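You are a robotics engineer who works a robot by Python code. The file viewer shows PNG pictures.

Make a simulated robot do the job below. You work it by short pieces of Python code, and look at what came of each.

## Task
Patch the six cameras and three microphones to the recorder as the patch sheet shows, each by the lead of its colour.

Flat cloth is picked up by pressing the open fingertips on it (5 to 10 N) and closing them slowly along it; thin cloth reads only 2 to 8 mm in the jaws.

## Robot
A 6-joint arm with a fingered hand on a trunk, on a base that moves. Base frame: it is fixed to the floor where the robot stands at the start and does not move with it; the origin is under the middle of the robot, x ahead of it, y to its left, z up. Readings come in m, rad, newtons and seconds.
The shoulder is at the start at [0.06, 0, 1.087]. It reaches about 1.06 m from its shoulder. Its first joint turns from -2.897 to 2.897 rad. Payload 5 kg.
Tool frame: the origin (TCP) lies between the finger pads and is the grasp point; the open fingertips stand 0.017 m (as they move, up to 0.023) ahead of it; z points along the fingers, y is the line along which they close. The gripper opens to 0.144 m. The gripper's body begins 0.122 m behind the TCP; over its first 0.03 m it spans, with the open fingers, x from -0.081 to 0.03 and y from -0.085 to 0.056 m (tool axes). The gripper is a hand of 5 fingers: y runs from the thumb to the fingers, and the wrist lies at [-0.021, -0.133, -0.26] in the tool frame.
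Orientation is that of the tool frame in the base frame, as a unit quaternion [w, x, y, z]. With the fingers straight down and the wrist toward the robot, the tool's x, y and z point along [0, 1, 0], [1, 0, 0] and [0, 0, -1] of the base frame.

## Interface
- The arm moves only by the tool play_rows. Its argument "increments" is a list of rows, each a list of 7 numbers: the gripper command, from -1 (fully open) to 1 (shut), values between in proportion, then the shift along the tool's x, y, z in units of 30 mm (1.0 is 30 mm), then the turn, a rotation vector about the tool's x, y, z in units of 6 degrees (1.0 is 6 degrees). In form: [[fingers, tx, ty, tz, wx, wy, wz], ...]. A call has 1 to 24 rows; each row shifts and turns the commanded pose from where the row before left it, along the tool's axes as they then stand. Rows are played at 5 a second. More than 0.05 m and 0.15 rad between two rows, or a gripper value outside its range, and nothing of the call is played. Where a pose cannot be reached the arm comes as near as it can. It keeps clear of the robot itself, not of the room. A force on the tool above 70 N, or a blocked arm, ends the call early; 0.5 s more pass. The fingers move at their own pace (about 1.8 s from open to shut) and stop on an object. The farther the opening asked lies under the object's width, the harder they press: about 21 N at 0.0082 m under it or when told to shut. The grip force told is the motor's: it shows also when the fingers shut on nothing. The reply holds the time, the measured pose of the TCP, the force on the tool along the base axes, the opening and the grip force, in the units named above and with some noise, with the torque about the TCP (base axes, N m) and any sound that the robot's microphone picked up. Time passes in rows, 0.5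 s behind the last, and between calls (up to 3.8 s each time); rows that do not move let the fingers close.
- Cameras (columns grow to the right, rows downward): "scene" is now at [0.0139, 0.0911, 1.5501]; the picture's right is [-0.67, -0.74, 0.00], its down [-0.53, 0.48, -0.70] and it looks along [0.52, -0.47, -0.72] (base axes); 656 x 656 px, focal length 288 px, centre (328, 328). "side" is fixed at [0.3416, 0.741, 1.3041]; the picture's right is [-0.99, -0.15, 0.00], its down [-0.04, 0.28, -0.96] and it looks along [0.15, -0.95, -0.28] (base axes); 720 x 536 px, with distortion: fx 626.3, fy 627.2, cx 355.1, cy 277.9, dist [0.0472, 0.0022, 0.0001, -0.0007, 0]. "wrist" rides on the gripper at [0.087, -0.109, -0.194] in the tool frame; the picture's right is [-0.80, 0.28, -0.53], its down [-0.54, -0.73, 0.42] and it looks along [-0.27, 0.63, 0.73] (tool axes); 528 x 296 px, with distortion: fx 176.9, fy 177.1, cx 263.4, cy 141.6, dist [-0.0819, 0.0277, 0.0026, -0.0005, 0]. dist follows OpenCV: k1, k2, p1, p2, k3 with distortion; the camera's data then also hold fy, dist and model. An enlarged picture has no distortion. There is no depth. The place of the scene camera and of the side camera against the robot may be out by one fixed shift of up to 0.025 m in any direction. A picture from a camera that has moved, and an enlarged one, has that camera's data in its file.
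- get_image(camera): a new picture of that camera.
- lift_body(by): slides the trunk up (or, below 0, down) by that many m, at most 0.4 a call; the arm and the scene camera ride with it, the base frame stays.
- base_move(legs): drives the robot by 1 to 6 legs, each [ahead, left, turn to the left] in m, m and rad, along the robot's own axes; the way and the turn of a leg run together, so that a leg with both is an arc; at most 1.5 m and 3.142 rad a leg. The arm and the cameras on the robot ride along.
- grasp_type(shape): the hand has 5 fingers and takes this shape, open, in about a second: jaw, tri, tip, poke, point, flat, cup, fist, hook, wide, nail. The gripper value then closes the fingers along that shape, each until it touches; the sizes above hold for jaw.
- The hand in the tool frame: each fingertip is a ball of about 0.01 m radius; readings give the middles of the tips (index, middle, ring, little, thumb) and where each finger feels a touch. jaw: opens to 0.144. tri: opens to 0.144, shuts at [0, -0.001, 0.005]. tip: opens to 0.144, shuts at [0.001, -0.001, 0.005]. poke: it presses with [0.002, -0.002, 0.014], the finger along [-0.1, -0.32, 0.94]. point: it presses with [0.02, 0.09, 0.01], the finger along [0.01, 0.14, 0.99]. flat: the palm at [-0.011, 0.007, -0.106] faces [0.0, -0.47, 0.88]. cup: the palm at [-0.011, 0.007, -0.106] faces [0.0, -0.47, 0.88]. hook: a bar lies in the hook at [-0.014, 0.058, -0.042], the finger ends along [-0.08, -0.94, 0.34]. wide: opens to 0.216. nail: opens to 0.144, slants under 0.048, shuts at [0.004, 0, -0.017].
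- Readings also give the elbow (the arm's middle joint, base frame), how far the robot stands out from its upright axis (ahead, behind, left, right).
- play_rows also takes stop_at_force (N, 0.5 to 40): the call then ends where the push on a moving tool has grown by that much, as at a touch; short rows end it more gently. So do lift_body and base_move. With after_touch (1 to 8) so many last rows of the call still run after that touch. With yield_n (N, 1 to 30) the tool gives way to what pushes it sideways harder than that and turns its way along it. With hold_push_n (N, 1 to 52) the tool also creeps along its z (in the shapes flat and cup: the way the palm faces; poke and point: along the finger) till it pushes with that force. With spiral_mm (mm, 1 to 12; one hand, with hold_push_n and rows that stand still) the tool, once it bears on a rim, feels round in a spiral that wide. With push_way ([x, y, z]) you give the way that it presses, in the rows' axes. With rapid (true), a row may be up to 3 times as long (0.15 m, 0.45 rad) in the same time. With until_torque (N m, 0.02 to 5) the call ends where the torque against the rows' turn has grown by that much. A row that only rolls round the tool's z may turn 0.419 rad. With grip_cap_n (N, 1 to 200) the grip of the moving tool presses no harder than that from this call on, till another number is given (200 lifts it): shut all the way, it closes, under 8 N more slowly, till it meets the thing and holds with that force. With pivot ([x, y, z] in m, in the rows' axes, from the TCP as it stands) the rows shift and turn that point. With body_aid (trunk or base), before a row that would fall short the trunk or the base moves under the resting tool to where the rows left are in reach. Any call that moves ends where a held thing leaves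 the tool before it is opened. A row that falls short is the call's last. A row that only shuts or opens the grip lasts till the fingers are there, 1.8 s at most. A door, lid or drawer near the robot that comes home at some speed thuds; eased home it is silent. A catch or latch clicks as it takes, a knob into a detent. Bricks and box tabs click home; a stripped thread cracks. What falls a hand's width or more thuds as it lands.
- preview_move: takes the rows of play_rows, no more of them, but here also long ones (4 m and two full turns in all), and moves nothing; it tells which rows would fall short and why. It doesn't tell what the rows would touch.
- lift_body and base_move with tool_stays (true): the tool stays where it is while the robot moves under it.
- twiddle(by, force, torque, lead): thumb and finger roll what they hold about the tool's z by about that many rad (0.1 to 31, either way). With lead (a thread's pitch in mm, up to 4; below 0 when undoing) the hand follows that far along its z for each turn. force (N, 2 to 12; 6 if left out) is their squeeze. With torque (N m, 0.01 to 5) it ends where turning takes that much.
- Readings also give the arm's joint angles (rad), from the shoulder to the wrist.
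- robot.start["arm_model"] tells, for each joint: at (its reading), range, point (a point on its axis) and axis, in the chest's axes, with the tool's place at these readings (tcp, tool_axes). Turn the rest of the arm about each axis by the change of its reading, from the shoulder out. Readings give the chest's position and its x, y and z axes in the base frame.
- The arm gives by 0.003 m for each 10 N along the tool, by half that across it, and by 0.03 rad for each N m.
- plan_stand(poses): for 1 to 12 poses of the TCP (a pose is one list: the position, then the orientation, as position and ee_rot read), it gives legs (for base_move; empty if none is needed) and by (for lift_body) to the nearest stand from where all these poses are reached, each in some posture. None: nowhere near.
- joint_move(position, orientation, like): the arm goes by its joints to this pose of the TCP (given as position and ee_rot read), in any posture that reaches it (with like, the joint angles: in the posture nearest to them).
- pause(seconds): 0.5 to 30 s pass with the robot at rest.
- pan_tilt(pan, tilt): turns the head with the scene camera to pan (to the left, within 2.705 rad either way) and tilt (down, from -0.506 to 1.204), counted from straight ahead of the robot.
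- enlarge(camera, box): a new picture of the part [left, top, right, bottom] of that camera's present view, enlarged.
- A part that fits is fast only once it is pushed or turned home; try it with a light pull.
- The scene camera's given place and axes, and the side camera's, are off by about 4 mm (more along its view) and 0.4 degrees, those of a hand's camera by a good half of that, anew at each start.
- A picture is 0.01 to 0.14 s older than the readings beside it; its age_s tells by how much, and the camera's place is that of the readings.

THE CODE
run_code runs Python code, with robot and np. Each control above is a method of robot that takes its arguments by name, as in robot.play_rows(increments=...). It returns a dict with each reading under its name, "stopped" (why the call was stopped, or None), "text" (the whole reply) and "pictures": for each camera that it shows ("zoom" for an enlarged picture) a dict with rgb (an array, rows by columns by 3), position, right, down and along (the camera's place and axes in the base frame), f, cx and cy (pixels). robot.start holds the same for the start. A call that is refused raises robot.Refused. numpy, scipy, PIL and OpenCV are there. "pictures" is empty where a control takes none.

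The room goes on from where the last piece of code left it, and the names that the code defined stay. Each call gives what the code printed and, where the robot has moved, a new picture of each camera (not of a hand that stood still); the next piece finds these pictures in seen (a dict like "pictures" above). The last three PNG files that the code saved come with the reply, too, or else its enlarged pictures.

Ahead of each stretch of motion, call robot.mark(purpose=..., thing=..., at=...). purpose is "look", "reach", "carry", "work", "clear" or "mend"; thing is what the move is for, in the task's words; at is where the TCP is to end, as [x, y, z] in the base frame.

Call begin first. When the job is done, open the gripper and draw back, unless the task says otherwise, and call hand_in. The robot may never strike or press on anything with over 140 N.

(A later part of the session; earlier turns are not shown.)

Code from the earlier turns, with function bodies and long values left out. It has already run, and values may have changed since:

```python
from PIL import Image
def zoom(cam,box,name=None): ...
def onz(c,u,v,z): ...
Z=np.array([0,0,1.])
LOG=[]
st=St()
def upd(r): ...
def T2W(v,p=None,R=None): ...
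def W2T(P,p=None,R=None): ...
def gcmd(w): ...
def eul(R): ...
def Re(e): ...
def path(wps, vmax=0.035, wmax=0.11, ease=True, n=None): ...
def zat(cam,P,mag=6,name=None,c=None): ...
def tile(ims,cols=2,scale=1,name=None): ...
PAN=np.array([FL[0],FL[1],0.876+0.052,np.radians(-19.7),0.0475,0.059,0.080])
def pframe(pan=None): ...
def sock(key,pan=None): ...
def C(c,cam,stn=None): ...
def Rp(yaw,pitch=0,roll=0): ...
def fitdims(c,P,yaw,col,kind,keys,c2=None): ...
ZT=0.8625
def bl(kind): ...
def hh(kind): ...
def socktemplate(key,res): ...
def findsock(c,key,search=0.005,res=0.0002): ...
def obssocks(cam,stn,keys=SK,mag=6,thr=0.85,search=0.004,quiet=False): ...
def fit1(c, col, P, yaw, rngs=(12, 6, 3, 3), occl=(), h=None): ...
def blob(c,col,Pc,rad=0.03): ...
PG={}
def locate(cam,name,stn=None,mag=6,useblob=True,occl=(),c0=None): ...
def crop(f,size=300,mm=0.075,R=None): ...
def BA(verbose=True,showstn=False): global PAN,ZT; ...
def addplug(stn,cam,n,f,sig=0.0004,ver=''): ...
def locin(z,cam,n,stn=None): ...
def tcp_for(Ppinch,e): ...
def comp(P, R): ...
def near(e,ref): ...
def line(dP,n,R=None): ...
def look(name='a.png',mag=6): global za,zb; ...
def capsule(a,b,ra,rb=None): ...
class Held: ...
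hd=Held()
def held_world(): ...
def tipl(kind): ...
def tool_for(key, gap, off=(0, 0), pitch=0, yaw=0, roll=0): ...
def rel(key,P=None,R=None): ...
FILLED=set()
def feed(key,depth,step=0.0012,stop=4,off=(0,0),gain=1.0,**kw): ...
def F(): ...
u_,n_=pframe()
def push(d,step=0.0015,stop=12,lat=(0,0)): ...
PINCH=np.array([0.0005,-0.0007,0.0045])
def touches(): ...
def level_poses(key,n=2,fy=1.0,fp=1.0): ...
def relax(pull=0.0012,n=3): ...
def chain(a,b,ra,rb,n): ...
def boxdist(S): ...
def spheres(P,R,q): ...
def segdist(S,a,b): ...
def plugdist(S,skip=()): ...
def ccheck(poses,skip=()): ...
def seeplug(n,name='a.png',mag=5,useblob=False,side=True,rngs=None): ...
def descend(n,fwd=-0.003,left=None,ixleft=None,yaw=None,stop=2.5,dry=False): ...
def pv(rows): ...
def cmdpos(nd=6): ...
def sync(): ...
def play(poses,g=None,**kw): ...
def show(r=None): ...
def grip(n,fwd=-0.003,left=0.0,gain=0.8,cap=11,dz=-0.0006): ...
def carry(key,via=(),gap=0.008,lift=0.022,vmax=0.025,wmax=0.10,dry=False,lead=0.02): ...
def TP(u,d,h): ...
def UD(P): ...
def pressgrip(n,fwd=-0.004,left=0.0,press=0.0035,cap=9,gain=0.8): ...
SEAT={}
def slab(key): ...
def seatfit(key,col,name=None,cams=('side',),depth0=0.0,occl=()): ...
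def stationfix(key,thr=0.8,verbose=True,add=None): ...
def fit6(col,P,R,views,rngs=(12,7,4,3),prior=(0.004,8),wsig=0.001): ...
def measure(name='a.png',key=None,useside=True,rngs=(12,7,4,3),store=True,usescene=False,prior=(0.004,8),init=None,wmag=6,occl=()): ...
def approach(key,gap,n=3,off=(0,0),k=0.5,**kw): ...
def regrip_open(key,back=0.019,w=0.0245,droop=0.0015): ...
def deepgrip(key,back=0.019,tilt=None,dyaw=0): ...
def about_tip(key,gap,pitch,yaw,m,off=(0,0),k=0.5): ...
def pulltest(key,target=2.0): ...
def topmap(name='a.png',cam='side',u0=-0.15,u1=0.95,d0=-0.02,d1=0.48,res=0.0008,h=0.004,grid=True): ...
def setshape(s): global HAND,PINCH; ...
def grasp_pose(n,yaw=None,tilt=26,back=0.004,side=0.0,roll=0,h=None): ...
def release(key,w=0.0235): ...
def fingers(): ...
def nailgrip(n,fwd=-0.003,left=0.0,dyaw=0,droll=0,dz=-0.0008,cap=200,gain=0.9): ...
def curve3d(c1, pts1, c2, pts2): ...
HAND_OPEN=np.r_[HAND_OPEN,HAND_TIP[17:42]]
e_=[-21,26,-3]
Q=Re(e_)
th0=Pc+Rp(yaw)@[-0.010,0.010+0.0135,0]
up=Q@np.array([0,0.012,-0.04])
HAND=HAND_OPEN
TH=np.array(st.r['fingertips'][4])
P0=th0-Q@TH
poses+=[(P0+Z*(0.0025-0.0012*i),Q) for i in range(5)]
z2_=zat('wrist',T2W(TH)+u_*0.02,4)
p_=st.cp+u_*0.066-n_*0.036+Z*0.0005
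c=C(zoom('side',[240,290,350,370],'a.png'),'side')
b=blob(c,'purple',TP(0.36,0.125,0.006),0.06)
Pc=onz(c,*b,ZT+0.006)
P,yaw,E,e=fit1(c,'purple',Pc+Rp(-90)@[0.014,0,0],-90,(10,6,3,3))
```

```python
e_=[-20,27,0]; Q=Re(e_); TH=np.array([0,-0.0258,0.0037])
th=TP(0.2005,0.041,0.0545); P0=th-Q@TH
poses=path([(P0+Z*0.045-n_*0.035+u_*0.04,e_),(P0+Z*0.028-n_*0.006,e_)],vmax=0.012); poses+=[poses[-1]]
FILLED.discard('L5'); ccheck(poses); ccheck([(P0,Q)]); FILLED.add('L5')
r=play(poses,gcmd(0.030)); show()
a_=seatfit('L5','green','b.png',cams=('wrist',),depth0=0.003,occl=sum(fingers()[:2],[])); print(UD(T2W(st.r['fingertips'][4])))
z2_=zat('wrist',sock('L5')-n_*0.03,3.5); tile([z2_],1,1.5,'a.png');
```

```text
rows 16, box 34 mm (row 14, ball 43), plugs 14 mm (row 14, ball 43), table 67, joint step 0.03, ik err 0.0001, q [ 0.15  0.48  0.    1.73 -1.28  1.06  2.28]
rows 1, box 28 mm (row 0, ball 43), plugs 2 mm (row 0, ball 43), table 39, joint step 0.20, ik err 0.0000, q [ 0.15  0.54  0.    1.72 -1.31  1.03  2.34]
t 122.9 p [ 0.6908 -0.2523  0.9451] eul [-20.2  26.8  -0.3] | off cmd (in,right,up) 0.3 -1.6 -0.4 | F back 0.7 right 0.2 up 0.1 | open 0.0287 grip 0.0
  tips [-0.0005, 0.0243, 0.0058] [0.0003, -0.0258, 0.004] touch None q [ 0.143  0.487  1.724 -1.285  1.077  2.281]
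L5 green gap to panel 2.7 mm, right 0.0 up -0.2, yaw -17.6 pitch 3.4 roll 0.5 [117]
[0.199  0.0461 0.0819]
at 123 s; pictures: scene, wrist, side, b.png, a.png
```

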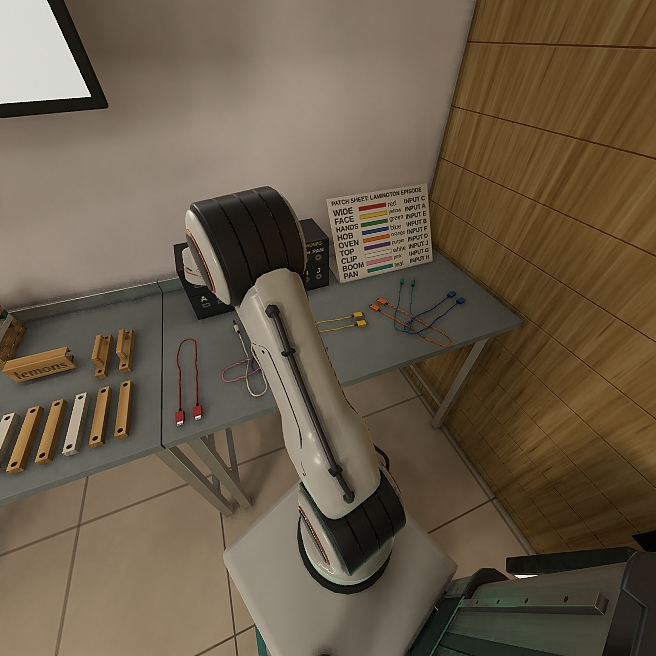

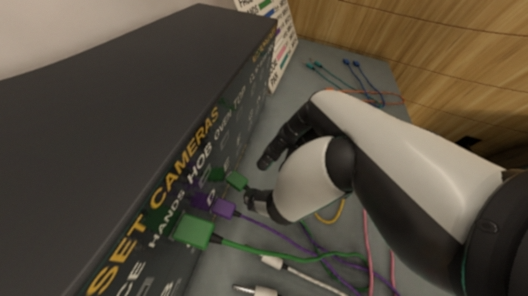

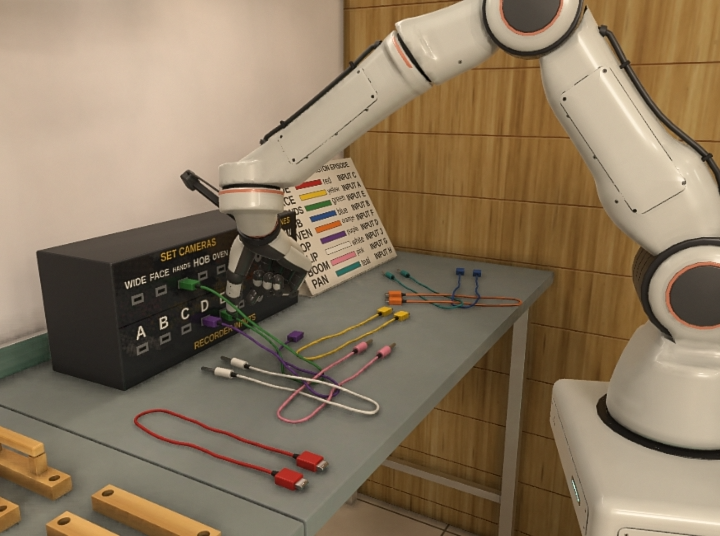

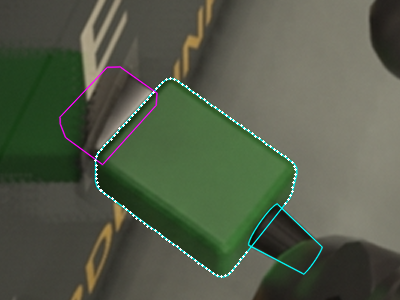

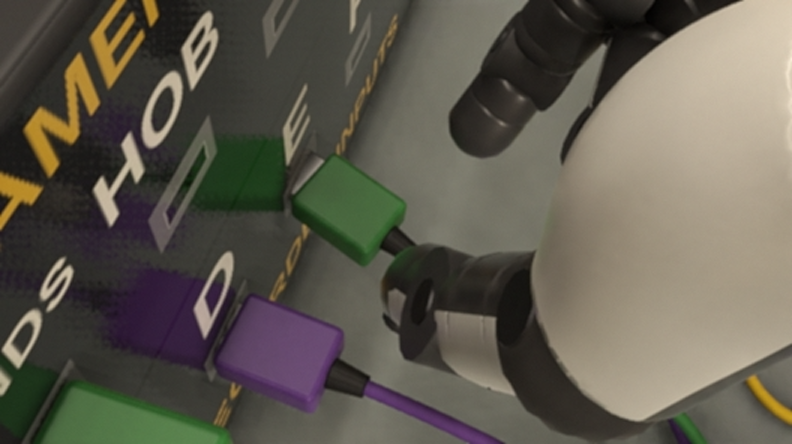

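```python
import inspect
print(UD(st.p), eul(st.R), st.g, st.shape)
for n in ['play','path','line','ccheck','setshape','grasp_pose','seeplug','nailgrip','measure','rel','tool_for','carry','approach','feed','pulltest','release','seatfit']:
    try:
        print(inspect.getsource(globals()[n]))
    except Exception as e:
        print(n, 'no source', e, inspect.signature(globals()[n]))
```

```text
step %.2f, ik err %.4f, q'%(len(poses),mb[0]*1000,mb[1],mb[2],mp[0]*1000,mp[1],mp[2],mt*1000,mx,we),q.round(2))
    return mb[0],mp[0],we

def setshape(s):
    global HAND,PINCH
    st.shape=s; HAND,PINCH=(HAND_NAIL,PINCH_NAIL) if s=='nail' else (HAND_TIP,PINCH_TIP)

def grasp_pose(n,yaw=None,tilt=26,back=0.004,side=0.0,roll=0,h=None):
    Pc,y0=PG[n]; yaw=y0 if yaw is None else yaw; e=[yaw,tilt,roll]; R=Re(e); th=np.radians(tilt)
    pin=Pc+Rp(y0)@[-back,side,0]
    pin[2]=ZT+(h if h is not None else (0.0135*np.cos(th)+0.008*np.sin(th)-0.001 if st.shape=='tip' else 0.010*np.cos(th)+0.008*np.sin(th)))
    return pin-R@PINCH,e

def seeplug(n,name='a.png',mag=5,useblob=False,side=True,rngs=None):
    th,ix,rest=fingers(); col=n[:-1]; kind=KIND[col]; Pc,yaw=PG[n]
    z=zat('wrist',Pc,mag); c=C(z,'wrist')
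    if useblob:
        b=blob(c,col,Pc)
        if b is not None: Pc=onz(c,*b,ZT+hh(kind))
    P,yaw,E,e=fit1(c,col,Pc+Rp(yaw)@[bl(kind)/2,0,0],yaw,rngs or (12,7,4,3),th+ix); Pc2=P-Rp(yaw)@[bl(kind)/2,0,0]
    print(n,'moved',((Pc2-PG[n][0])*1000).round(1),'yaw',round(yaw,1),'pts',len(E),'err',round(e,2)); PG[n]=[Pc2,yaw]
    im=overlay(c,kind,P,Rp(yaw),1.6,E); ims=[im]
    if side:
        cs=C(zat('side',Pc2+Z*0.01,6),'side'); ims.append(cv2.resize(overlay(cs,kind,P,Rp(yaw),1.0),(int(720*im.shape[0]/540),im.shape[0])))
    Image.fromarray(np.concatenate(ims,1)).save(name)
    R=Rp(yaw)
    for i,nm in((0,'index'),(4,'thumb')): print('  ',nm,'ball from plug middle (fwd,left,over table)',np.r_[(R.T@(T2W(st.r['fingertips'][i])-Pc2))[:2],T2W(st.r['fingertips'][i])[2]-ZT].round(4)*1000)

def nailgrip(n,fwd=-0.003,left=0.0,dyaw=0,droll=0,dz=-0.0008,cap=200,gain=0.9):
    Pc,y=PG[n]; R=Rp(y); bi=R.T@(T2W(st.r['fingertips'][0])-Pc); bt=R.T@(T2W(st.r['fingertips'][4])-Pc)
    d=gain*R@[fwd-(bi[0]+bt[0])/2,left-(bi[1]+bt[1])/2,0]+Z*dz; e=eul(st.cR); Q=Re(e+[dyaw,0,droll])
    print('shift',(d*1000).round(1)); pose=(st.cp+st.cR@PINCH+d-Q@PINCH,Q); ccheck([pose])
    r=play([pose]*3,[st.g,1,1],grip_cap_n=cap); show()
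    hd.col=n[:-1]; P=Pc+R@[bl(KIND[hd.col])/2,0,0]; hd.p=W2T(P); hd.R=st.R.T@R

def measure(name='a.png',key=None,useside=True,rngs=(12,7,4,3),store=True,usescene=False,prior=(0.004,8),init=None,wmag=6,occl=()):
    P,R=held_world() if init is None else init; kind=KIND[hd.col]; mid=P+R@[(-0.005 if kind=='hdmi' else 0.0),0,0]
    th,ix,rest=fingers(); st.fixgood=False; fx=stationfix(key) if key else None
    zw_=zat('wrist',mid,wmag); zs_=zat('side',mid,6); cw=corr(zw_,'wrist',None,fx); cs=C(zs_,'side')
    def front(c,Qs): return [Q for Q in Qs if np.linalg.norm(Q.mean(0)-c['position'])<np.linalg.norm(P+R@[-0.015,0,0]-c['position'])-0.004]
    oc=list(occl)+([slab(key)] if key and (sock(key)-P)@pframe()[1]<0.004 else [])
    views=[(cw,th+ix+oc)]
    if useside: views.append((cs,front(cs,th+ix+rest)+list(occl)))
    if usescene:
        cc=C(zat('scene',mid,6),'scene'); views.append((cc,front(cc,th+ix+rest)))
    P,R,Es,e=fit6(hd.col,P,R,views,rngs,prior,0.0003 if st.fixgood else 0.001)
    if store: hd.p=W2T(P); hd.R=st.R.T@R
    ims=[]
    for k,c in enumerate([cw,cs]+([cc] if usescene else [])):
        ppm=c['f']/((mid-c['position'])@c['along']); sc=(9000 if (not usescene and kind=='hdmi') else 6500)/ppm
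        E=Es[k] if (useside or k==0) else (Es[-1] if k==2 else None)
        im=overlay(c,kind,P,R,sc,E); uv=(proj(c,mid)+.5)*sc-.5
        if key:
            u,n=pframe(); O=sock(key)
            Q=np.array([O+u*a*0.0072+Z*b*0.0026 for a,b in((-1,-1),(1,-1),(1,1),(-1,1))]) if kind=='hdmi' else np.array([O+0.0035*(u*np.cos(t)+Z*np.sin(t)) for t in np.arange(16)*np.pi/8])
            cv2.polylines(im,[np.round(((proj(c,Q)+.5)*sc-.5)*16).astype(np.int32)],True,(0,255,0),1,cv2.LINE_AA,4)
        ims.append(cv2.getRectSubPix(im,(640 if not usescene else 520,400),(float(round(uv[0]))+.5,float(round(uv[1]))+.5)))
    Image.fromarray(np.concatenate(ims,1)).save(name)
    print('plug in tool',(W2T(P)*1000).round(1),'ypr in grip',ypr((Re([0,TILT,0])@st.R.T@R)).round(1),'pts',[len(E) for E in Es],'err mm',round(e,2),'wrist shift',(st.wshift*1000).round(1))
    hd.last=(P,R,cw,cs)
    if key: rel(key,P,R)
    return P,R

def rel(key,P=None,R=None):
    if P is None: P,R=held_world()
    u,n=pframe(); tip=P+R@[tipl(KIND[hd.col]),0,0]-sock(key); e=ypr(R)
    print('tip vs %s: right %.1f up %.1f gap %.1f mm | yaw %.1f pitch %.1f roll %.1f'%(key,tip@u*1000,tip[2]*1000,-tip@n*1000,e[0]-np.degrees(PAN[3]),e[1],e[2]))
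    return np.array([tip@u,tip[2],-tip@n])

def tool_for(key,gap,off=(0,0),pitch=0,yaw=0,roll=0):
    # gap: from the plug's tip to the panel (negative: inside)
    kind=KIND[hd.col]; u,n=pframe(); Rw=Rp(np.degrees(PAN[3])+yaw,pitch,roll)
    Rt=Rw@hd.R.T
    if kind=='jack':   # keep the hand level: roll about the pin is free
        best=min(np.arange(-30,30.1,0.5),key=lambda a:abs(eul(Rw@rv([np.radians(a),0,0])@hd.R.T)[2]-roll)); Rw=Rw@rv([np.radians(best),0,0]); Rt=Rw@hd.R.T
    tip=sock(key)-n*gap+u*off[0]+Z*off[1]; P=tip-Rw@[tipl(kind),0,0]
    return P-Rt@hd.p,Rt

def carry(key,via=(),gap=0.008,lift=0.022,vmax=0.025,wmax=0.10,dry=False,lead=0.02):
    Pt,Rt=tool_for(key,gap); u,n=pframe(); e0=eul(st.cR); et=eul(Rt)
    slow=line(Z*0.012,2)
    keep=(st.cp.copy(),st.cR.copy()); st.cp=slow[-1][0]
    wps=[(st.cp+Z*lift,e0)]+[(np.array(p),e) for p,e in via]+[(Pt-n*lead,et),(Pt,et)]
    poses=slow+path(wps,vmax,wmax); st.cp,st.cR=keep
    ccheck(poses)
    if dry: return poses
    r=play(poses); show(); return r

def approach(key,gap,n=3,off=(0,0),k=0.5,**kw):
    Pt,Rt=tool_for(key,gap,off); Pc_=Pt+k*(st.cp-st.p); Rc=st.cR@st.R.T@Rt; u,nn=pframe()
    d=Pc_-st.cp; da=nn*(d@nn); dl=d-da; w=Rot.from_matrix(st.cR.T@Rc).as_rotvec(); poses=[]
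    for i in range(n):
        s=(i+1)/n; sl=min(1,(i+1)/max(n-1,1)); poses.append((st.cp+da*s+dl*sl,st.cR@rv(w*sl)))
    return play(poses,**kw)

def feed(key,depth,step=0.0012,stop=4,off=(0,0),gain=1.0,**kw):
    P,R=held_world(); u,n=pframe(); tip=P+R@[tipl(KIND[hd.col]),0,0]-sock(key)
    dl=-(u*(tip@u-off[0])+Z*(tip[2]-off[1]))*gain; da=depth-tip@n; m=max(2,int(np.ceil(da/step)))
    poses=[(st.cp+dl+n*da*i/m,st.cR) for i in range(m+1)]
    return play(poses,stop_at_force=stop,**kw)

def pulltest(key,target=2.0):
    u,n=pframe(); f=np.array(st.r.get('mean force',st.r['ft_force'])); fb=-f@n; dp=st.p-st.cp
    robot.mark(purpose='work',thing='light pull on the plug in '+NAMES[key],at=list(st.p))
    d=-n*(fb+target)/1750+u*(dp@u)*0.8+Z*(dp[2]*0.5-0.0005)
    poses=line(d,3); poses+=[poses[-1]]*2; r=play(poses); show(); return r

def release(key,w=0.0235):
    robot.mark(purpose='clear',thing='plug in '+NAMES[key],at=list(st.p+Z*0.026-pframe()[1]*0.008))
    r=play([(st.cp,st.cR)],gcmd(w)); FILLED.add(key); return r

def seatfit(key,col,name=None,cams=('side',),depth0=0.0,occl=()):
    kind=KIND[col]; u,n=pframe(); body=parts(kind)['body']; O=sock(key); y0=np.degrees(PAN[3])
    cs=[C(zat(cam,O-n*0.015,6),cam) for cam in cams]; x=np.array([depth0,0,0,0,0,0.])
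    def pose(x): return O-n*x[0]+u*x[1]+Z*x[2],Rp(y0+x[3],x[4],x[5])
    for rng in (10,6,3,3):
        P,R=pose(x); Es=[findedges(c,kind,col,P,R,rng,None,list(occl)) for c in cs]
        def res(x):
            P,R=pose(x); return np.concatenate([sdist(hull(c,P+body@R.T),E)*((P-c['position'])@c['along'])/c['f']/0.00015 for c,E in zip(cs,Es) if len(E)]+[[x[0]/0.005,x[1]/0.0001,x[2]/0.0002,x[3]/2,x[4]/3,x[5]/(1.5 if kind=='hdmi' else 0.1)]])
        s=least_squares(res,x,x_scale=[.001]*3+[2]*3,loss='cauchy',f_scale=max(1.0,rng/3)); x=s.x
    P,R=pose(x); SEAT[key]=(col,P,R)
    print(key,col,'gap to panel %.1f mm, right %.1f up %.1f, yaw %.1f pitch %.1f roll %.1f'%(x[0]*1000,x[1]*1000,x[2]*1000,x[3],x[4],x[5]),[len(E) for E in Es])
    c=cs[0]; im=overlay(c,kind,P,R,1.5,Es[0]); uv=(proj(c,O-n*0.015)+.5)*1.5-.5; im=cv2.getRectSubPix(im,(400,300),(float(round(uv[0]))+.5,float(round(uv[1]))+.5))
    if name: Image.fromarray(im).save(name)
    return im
at 123 s; pictures: none, as the robot has not moved
```

```python
print(UD(st.p), eul(st.R), st.g, st.shape)
z1=zat('side',sock('L5'),5); z2=zat('wrist',sock('L5'),3)
Image.fromarray(z1['rgb']).save('a.png'); Image.fromarray(z2['rgb']).save('b.png')
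Image.fromarray(robot.get_image(camera='side')['pictures']['side']['rgb']).save('c.png')
```

```text
[0.2247 0.0488 0.0854] [-20.1954  26.8454  -0.2781] 0.5833333333333333 tip
at 123 s; pictures: a.png, b.png, c.png
```

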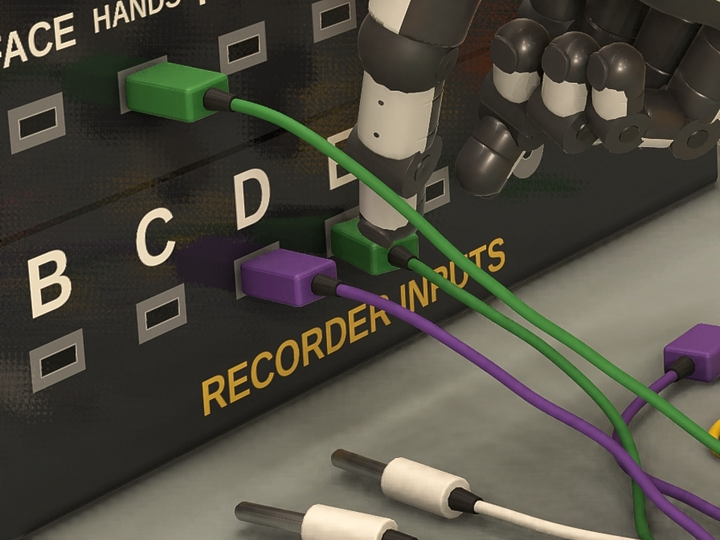

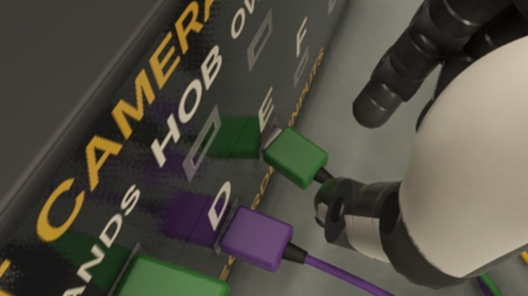

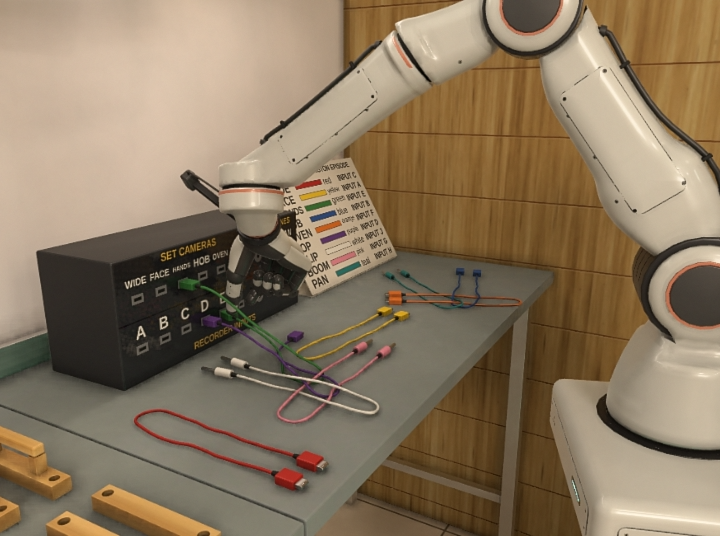

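```python
u_,n_=pframe()
robot.mark(purpose='mend',thing='green plug in input E',at=list(P0+u_*0.017))
Pd=P0+u_*0.001
poses=[(st.cp+(Pd-st.cp)*s,Q) for s in (0.2,0.5,0.8,1.0)]
poses+=[(Pd+u_*0.0165*s,Q) for s in (0.2,0.45,0.7,0.9,1.0)]
ccheck(poses,skip=('L5',))
r=play(poses,stop_at_force=8); show()
print('thumb',UD(T2W(st.r['fingertips'][4])),'index',UD(T2W(st.r['fingertips'][0])))
z1=zat('side',sock('L5'),6); z2=zat('wrist',sock('L5'),4)
Image.fromarray(z1['rgb']).save('a.png'); Image.fromarray(z2['rgb']).save('b.png')
```

```text
rows 9, box 28 mm (row 8, ball 43), plugs 3 mm (row 3, ball 43), table 39, joint step 0.02, ik err 0.0001, q [ 0.18  0.53  0.    1.73 -1.31  1.01  2.34]
t 125.4 p [ 0.6894 -0.2727  0.9184] eul [-20.1  26.9  -0.2] | off cmd (in,right,up) -0.4 0.7 0.9 | F back 0.7 right -0.7 up -0.1 | open 0.0293 grip 0.2
  tips [-0.0005, 0.0243, 0.0058] [-0.0014, -0.0271, 0.0049] touch [None, None, None, None, [0.0058, -0.0208, 0.0084]] q [ 0.18   0.532  1.728 -1.311  1.012  2.337]
thumb [0.2174 0.042  0.0536] index [0.2688 0.0418 0.0534]
at 125 s; pictures: scene, wrist, side, a.png, b.png
```

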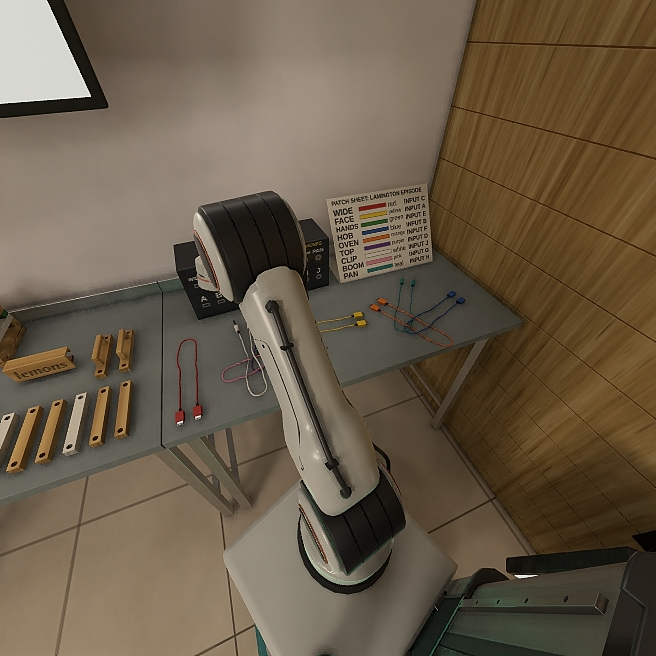

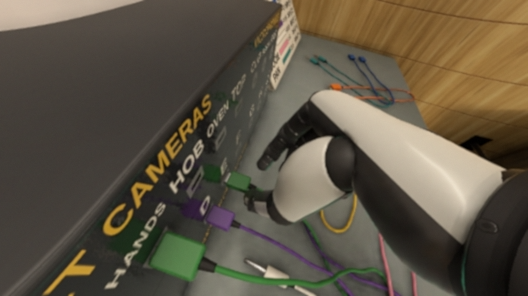

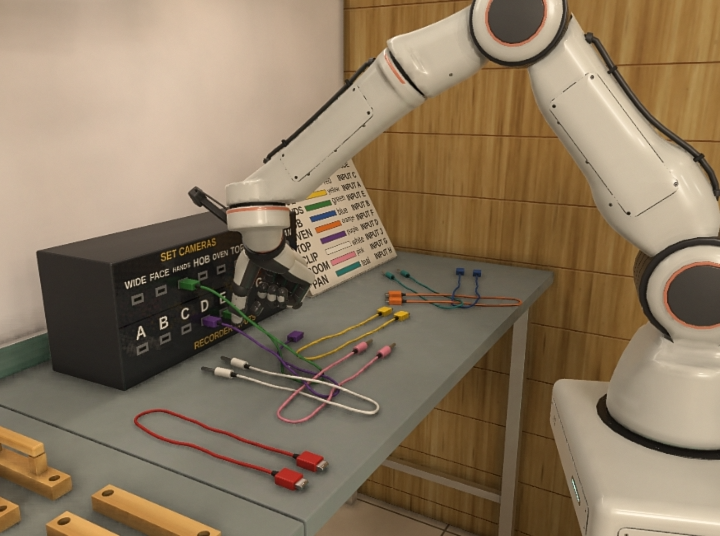

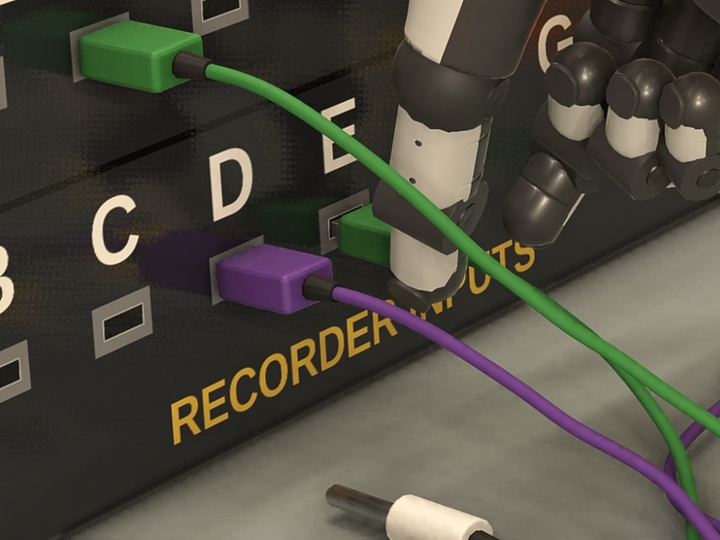

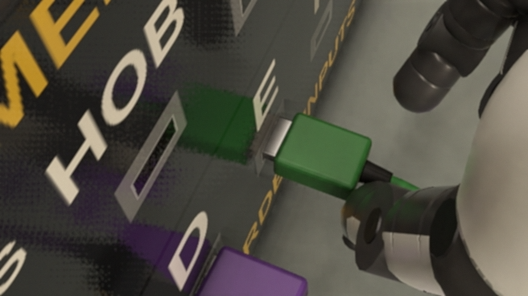

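```python
th,ix,rest=fingers()
im=seatfit('L5','green','a.png',cams=('wrist','side'),depth0=0.006,occl=th)
print(SEAT['L5'][1], UD(SEAT['L5'][1]), PINCH)
```

```text
L5 green gap to panel 5.1 mm, right 0.7 up -0.2, yaw -1.4 pitch 4.0 roll -4.7 [119, 35]
[ 0.7295 -0.2741  0.9146] [0.2328 0.0051 0.0549] [ 0.0005 -0.0007  0.0045]
at 125 s; pictures: a.png
```

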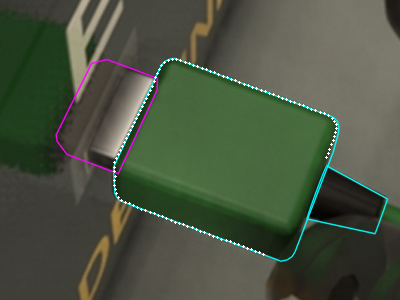

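```python
P,R=SEAT['L5'][1:]
want=P+R@[-0.0175,0,0]
cur=(T2W(st.r['fingertips'][0])+T2W(st.r['fingertips'][4]))/2
d=want-cur; print((np.array([u_,n_,Z])@d*1000).round(1))
robot.mark(purpose='mend',thing='green plug in input E',at=list(st.p+d))
Q=Re([-19.5,27,0]); du=u_*(d@u_); dn=d-du
base=st.cp+st.cR@PINCH-Q@PINCH
poses=[(base+du*0.6+dn*0.03,Q),(base+du+dn*0.2,Q),(base+du+dn*0.65,Q),(base+d,Q)]
ccheck(poses,skip=('L5',))
r=play(poses,gcmd(0.0245),stop_at_force=6); show()
print('thumb',UD(T2W(st.r['fingertips'][4])),'index',UD(T2W(st.r['fingertips'][0])))
z1=zat('side',sock('L5'),6); z2=zat('wrist',sock('L5'),4)
Image.fromarray(z1['rgb']).save('a.png'); Image.fromarray(z2['rgb']).save('b.png')
```

```text
[-10.7  19.3   0.2]
rows 4, box 9 mm (row 3, ball 43), plugs -2 mm (row 3, ball 1), table 39, joint step 0.03, ik err 0.0001, q [ 0.17  0.58  0.    1.66 -1.29  1.03  2.3 ]
STOPPED: stopped in row 3: the force on the tool changed by as much as was asked; the commanded pose now lies on the ro
t 126.7 p [ 0.6962 -0.2645  0.915 ] eul [-19.4  26.8  -0.5] | off cmd (in,right,up) 2.0 1.8 -2.7 | F back -0.2 right -0.3 up -0.5 | open 0.0225 grip 0.0
  tips [-0.0002, 0.0242, 0.0067] [0.0007, -0.0268, 0.0052] touch None q [ 0.164  0.541  1.719 -1.309  1.019  2.335]
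thumb [0.2077 0.0364 0.0508] index [0.2588 0.0371 0.0494]
at 127 s; pictures: scene, wrist, side, a.png, b.png
```

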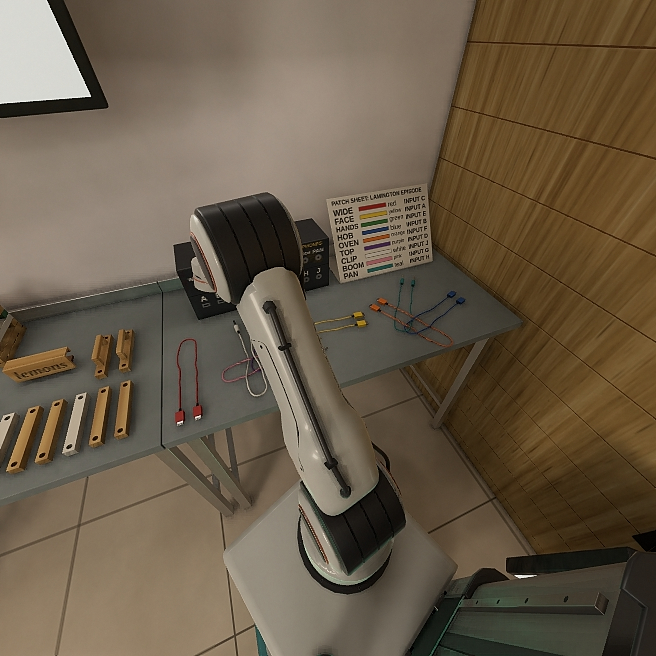

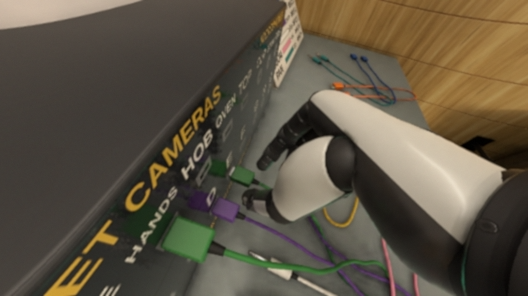

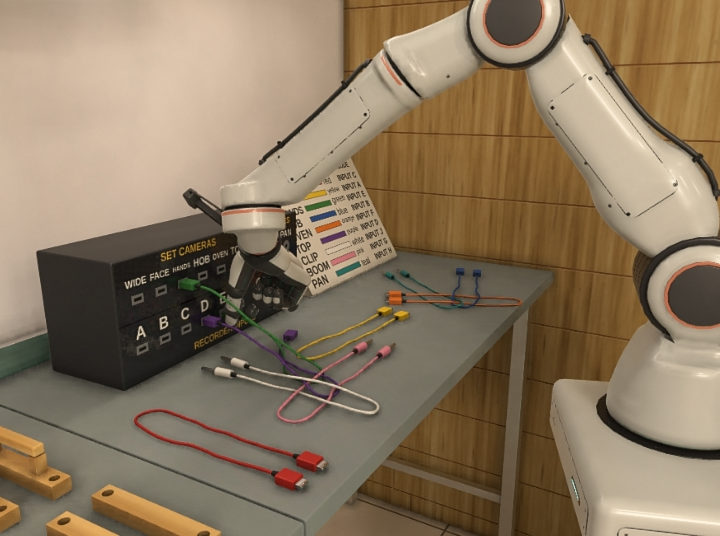

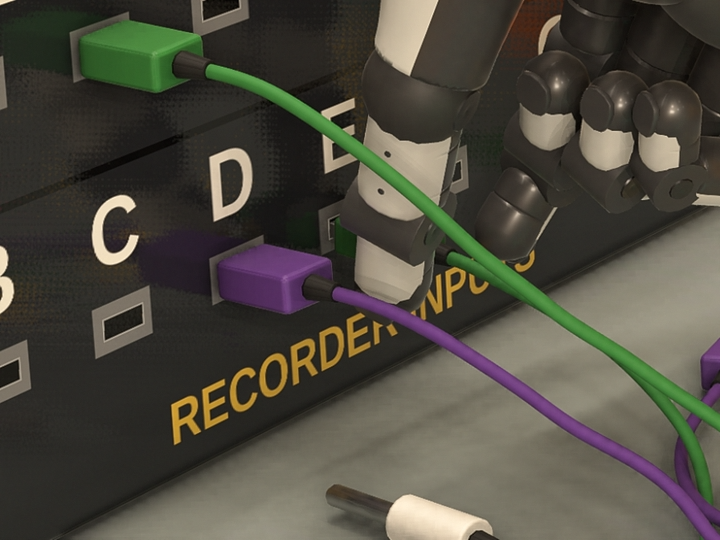

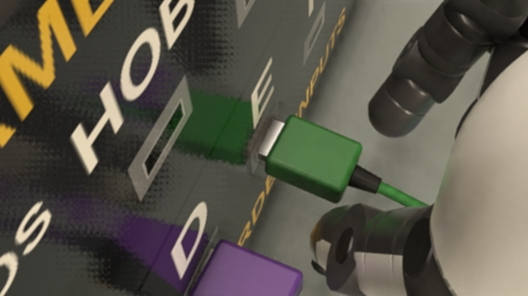

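```python
print(st.r['text'])
print(np.round(HAND[:8],4))
print(LOG[-2]['text'])
z1=zat('side',TP(0.2,0.12,0.05),3); Image.fromarray(z1['rgb']).save('a.png')
z1=zat('side',TP(0.2,0.05,0.22),3); Image.fromarray(z1['rgb']).save('b.png')
```

```text
t: 126.7
position: [0.6962, -0.2645, 0.915]
ee_rot: [0.043, 0.958, -0.165, 0.228]
ft_force: [0.3, 0.2, -0.5]
ft_torque: [0.02, 0.0, 0.0]
opening: 0.0225
finger_force: 0.0
shape: tip
fingertips: [[-0.0002, 0.0242, 0.0067], [-0.0122, -0.006, -0.0677], [-0.0351, -0.0096, -0.0779], [-0.0516, -0.011, -0.0876], [0.0007, -0.0268, 0.0052]]
joint angles: [0.164, 0.541, 0.0, 1.719, -1.309, 1.019, 2.335]
elbow: [0.2746, -0.0339, 1.3719]
joints allow a turn about the tool's z of: [2.269, -1.222]
trunk travel left (down, up): [-0.496, 0.094]
robot x, y, heading: [0.0027, 0.001, 0.004]
stands out: [0.74, 0.319, 0.319, 0.319]
chest position: [0.0019, 0.0006, 1.0874]
chest axes: [[1.0, 0.0, -0.0014], [0.0, 1.0, 0.0], [0.0014, 0.0, 1.0]]
head pan, tilt: [-0.733, 0.798]
stopped in row 3: the force on the tool changed by as much as was asked; the commanded pose now lies on the row's line, as far along as the tool got
[[ 0.     -0.024   0.004   0.011 ]
 [ 0.     -0.0285 -0.01    0.0135]
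 [ 0.     -0.035  -0.024   0.016 ]
 [ 0.     -0.038  -0.04    0.014 ]
 [ 0.001  -0.04   -0.056   0.015 ]
 [ 0.002  -0.042  -0.072   0.016 ]
 [ 0.005  -0.04   -0.09    0.02  ]
 [ 0.0065 -0.038  -0.1075  0.021 ]]
t: 125.4
position: [0.6894, -0.2727, 0.9184]
ee_rot: [0.042, 0.958, -0.17, 0.229]
ft_force: [-0.4, 0.9, -0.1]
ft_torque: [0.01, 0.01, 0.0]
opening: 0.0293
finger_force: 0.2
shape: tip
fingertips: [[-0.0005, 0.0243, 0.0058], [-0.0132, -0.0053, -0.0665], [-0.0349, -0.0095, -0.0791], [-0.0523, -0.012, -0.0875], [-0.0014, -0.0271, 0.0049]]
touch: [-, -, -, -, [0.0058, -0.0208, 0.0084]]
joint angles: [0.18, 0.532, 0.0, 1.728, -1.311, 1.012, 2.337]
elbow: [0.2692, -0.0413, 1.3719]
joints allow a turn about the tool's z of: [2.269, -1.222]
trunk travel left (down, up): [-0.496, 0.094]
robot x, y, heading: [0.0026, 0.001, 0.004]
stands out: [0.735, 0.319, 0.319, 0.329]
chest position: [0.0016, 0.0007, 1.0874]
chest axes: [[1.0, 0.0, -0.0012], [0.0, 1.0, 0.0], [0.0012, 0.0, 1.0]]
head pan, tilt: [-0.733, 0.798]
at 127 s; pictures: a.png, b.png
```

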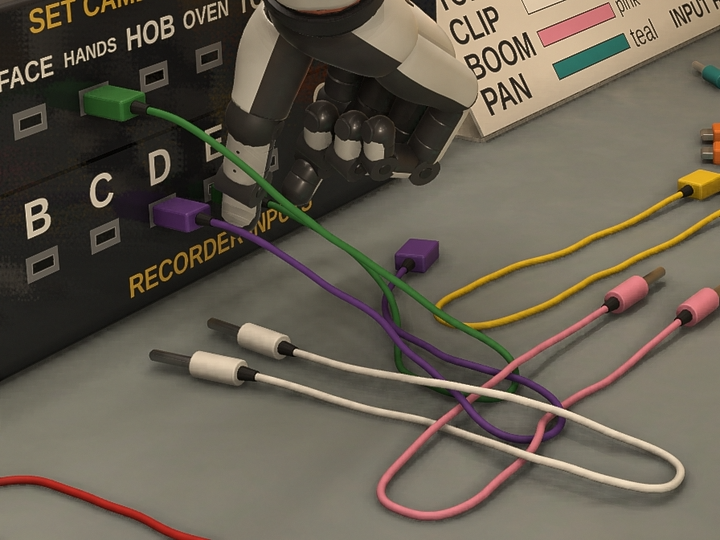

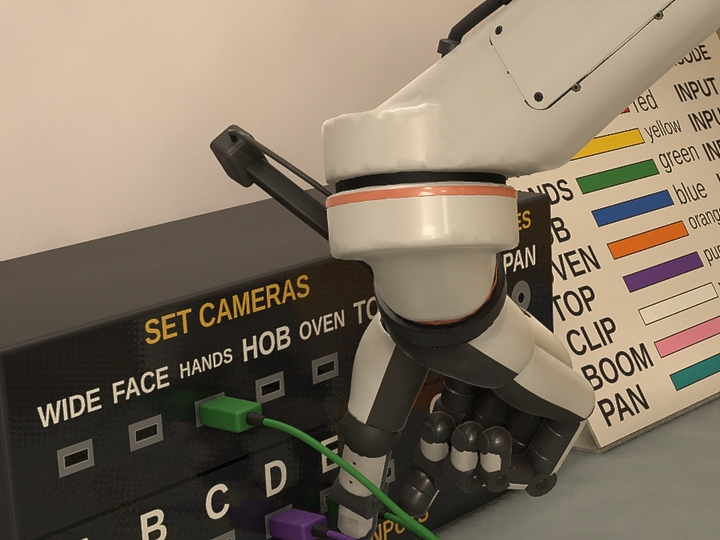

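```python
for L in LOG:
    if L.get('shape')=='tip':
        T=np.array(L['fingertips']); print(L['t'],L['opening'],round(T[0,1]-T[4,1]-0.021,4),L['finger_force'],(L.get('stopped') or '')[:30])
th,ix,rest=fingers()
old=SEAT['L4']
im=seatfit('L4','purple','a.png',cams=('side',),depth0=0.001); SEAT['L4']=old
im=seatfit('L5','green','b.png',cams=('wrist',),depth0=0.005,occl=th)
```

```text
6.0 0.1433 0.1403 0.1 
8.3 0.0304 0.0181 0.0 
8.9 0.0247 0.026 0.0 
10.4 0.0248 0.0253 0.0 
11.6 0.025 0.0263 0.3 stopped in row 4: the force on
13.5 0.0143 0.0148 9.4 
16.4 0.0143 0.0149 9.6 
17.7 0.0143 0.0149 9.7 
19.7 0.0144 0.0125 20.2 
21.8 0.0097 -0.0022 21.2 
23.2 0.0258 0.0288 0.1 
25.4 0.0139 0.0134 21.2 
27.9 0.0145 0.0138 21.1 
29.4 0.0144 0.0132 20.8 
30.5 0.0142 0.0143 21.3 
31.4 0.0139 0.0135 20.7 
32.1 0.0158 0.0182 0.0 
35.8 0.0282 0.0286 0.1 
38.3 0.0252 0.0274 0.1 stopped in row 10: the force o
40.0 0.0148 0.0167 7.9 
43.7 0.003 0.0026 0.1 stopped in row 16: the held th
46.0 0.0301 0.029 0.2 
47.1 0.0304 0.029 0.0 
49.0 0.0177 0.0155 8.8 
51.5 0.0177 0.0158 3.9 
52.4 0.0177 0.0158 4.0 
54.5 0.0161 0.0137 7.8 stopped in row 8: the force on
55.6 0.0156 0.0148 9.2 
58.1 0.0246 0.0245 0.1 
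61.1 0.0155 0.0145 21.2 
62.5 0.0154 0.0146 20.9 
64.1 0.0156 0.0138 21.6 
65.1 0.0148 0.0144 20.9 
66.2 0.0143 0.0136 21.2 
67.5 0.0248 0.0247 0.1 
70.4 0.0247 0.0246 0.1 
117.1 0.13 0.1424 0.1 
122.9 0.0287 0.0291 0.0 
125.4 0.0293 0.0304 0.2 
126.7 0.0225 0.03 0.0 stopped in row 3: the force on
L4 purple gap to panel 1.1 mm, right 0.0 up 0.0, yaw -4.9 pitch -1.2 roll -0.0 [90]
L5 green gap to panel 3.2 mm, right 0.3 up -1.2, yaw -2.8 pitch 6.1 roll 1.8 [119]
at 127 s; pictures: a.png, b.png
```

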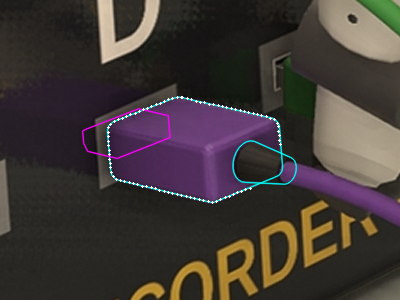

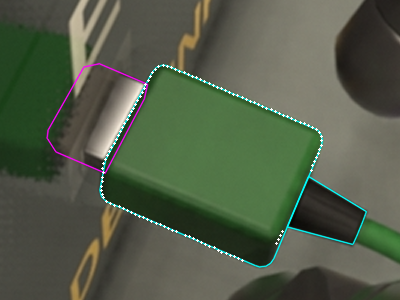

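```python
r0=robot.get_image(camera='wrist'); print(r0['text'][:700])
```

```text
taken
at 127 s; pictures: none, as the robot has not moved
```

```python
r=play([(st.cp,st.cR)],gcmd(0.024)); show()
print('thumb',UD(T2W(st.r['fingertips'][4])),'index',UD(T2W(st.r['fingertips'][0])))
T=np.array(st.r['fingertips']); sep=T[0,1]-T[4,1]-0.021; print('sep',sep)
if sep<0.0265:
    cur=(T2W(T[0])+T2W(T[4]))/2; want=TP(0.2332,0.0255,0.0545); d=want-cur; print((np.array([u_,n_,Z])@d*1000).round(1))
    dn=n_*(d@n_); dl=d-dn
    poses=[(st.cp+dl*0.7+dn*0.1,st.cR),(st.cp+dl+dn*0.5,st.cR),(st.cp+d,st.cR)]
    r=play(poses,stop_at_force=6); show()
    print('thumb',UD(T2W(st.r['fingertips'][4])),'index',UD(T2W(st.r['fingertips'][0])))
z1=zat('side',sock('L5'),6); z2=zat('wrist',sock('L5'),4)
Image.fromarray(z1['rgb']).save('a.png'); Image.fromarray(z2['rgb']).save('b.png')
```

```text
t 127.1 p [ 0.6958 -0.2632  0.9168] eul [-19.6  26.9  -0.3] | off cmd (in,right,up) 1.2 0.7 -0.9 | F back 0.0 right 0.3 up 0.4 | open 0.0257 grip 0.1
  tips [-0.001, 0.0219, 0.006] [0.0002, -0.0243, 0.0039] touch None q [ 0.164  0.539  1.717 -1.307  1.021  2.334]
thumb [0.2091 0.0383 0.0536] index [0.2553 0.039  0.0514]
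sep 0.025199999999999997
[ 1.  13.1  2. ]
t 128.3 p [ 0.706  -0.2682  0.9199] eul [-19.6  26.8  -0.3] | off cmd (in,right,up) -0.7 1.2 0.2 | F back 0.2 right -1.5 up -0.7 | open 0.0257 grip 0.0
  tips [-0.001, 0.0219, 0.006] [0.0002, -0.0243, 0.0039] touch None q [ 0.169  0.562  1.674 -1.297  1.031  2.302]
thumb [0.2105 0.027  0.0567] index [0.2567 0.0277 0.0545]
at 128 s; pictures: scene, wrist, side, a.png, b.png
```

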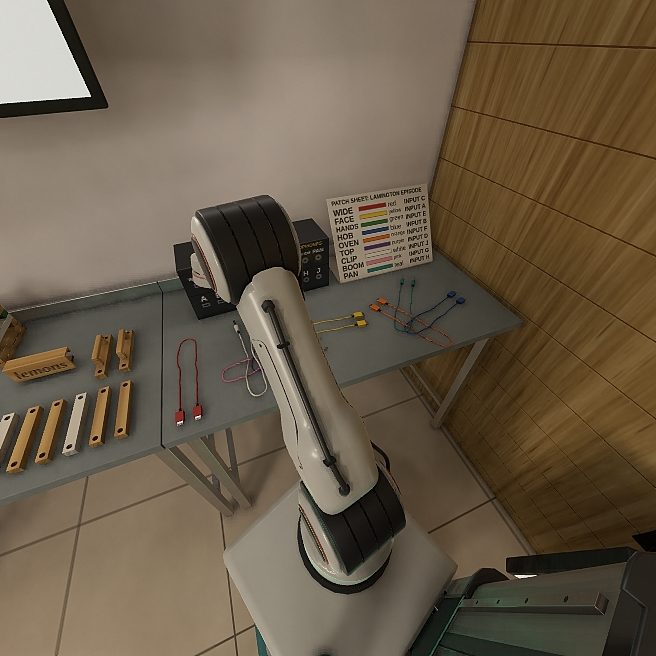

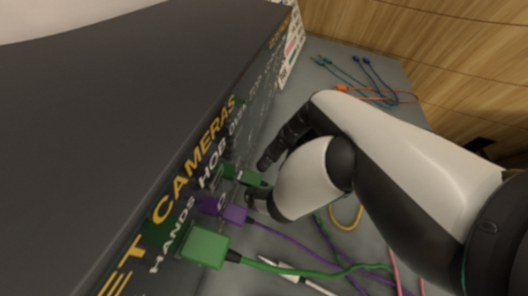

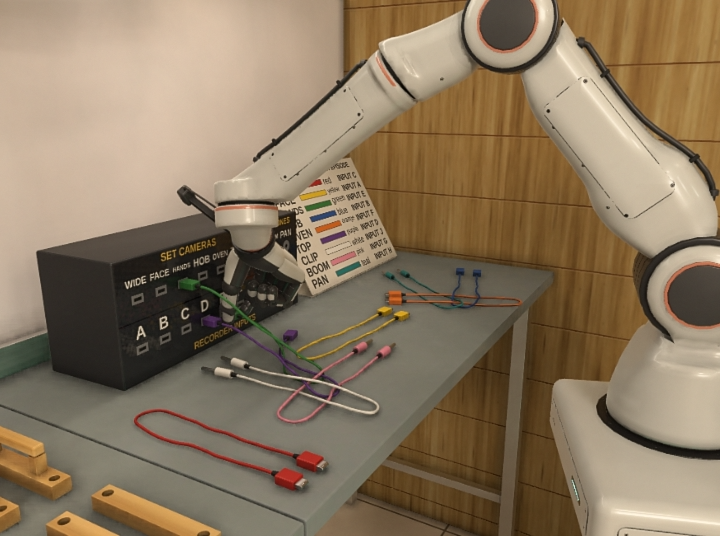

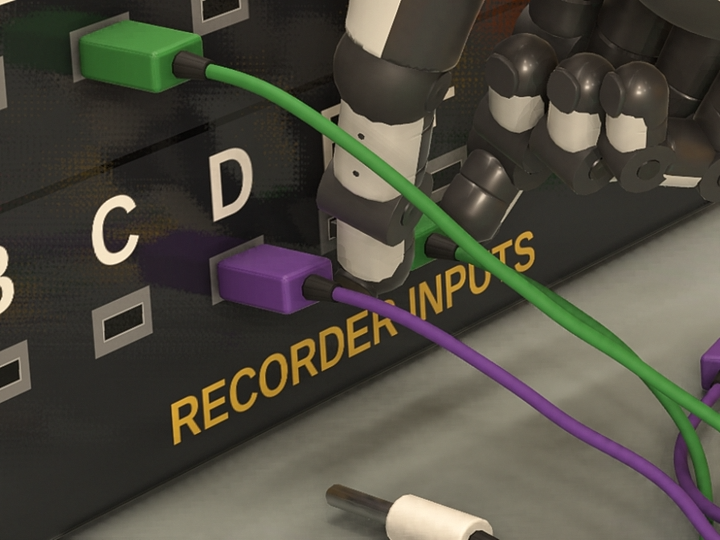

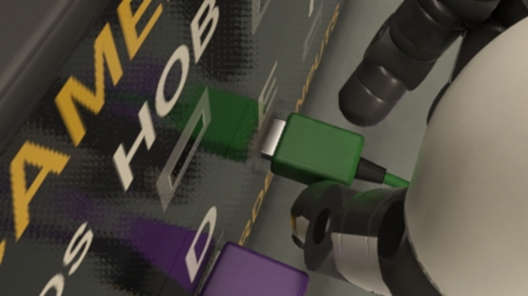

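```python
P,R=SEAT['L5'][1:]; P=TP(0.2325,0.005,0.0548); R=Rp(np.degrees(PAN[3])-2,4,0)
d=n_*0.0035-Z*0.0015-u_*0.0007
poses=line(d,1); poses+=[poses[-1]]*2
ccheck(poses+[(st.cp+d+n_*0.008,st.cR)],skip=('L5',))
r=play(poses,[st.g,1,1],grip_cap_n=200); show()
hd.col='green'; hd.p=W2T(P); hd.R=st.R.T@R
measure('a.png',key='L5',useside=False); touches()
```

```text
rows 4, box 2 mm (row 3, ball 43), plugs -1 mm (row 3, ball 1), table 40, joint step 0.03, ik err 0.0000, q [ 0.17  0.59  0.    1.63 -1.29  1.03  2.29]
t 130.0 p [ 0.7091 -0.2682  0.9177] eul [-19.6  26.8  -0.3] | off cmd (in,right,up) -1.2 0.9 -0.5 | F back -0.2 right -0.1 up 0.1 | open 0.0148 grip 21.0
  tips [0.0011, 0.0158, 0.005] [0.0, -0.0191, 0.0043] touch [[0.0012, 0.0095, 0.0056], None, None, None, [-0.0002, -0.011, 0.0042]] q [ 0.168  0.574  1.66  -1.295  1.033  2.3  ]
station fix [-0.2  0.6  1.2  1.9  1.1  2.3] ['L7', 'U5', 'U6', 'U7'] [('L4', 85)]
plug in tool [17.3 -0.7 14.5] ypr in grip [4.8 3.3 1.4] pts [53] err mm 0.02 wrist shift [0. 0. 0.]
tip vs L5: right 0.6 up -1.6 gap -5.7 mm | yaw 4.1 pitch 3.1 roll 1.1
 finger 0 in plug frame: touch [-19.1  -8.5   1.9] ball [-20.  -14.8   2.6]
 finger 4 in plug frame: touch [-19.3  12.    2.1] ball [-18.4  20.1   1.8]
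at 130 s; pictures: scene, wrist, side, a.png
```

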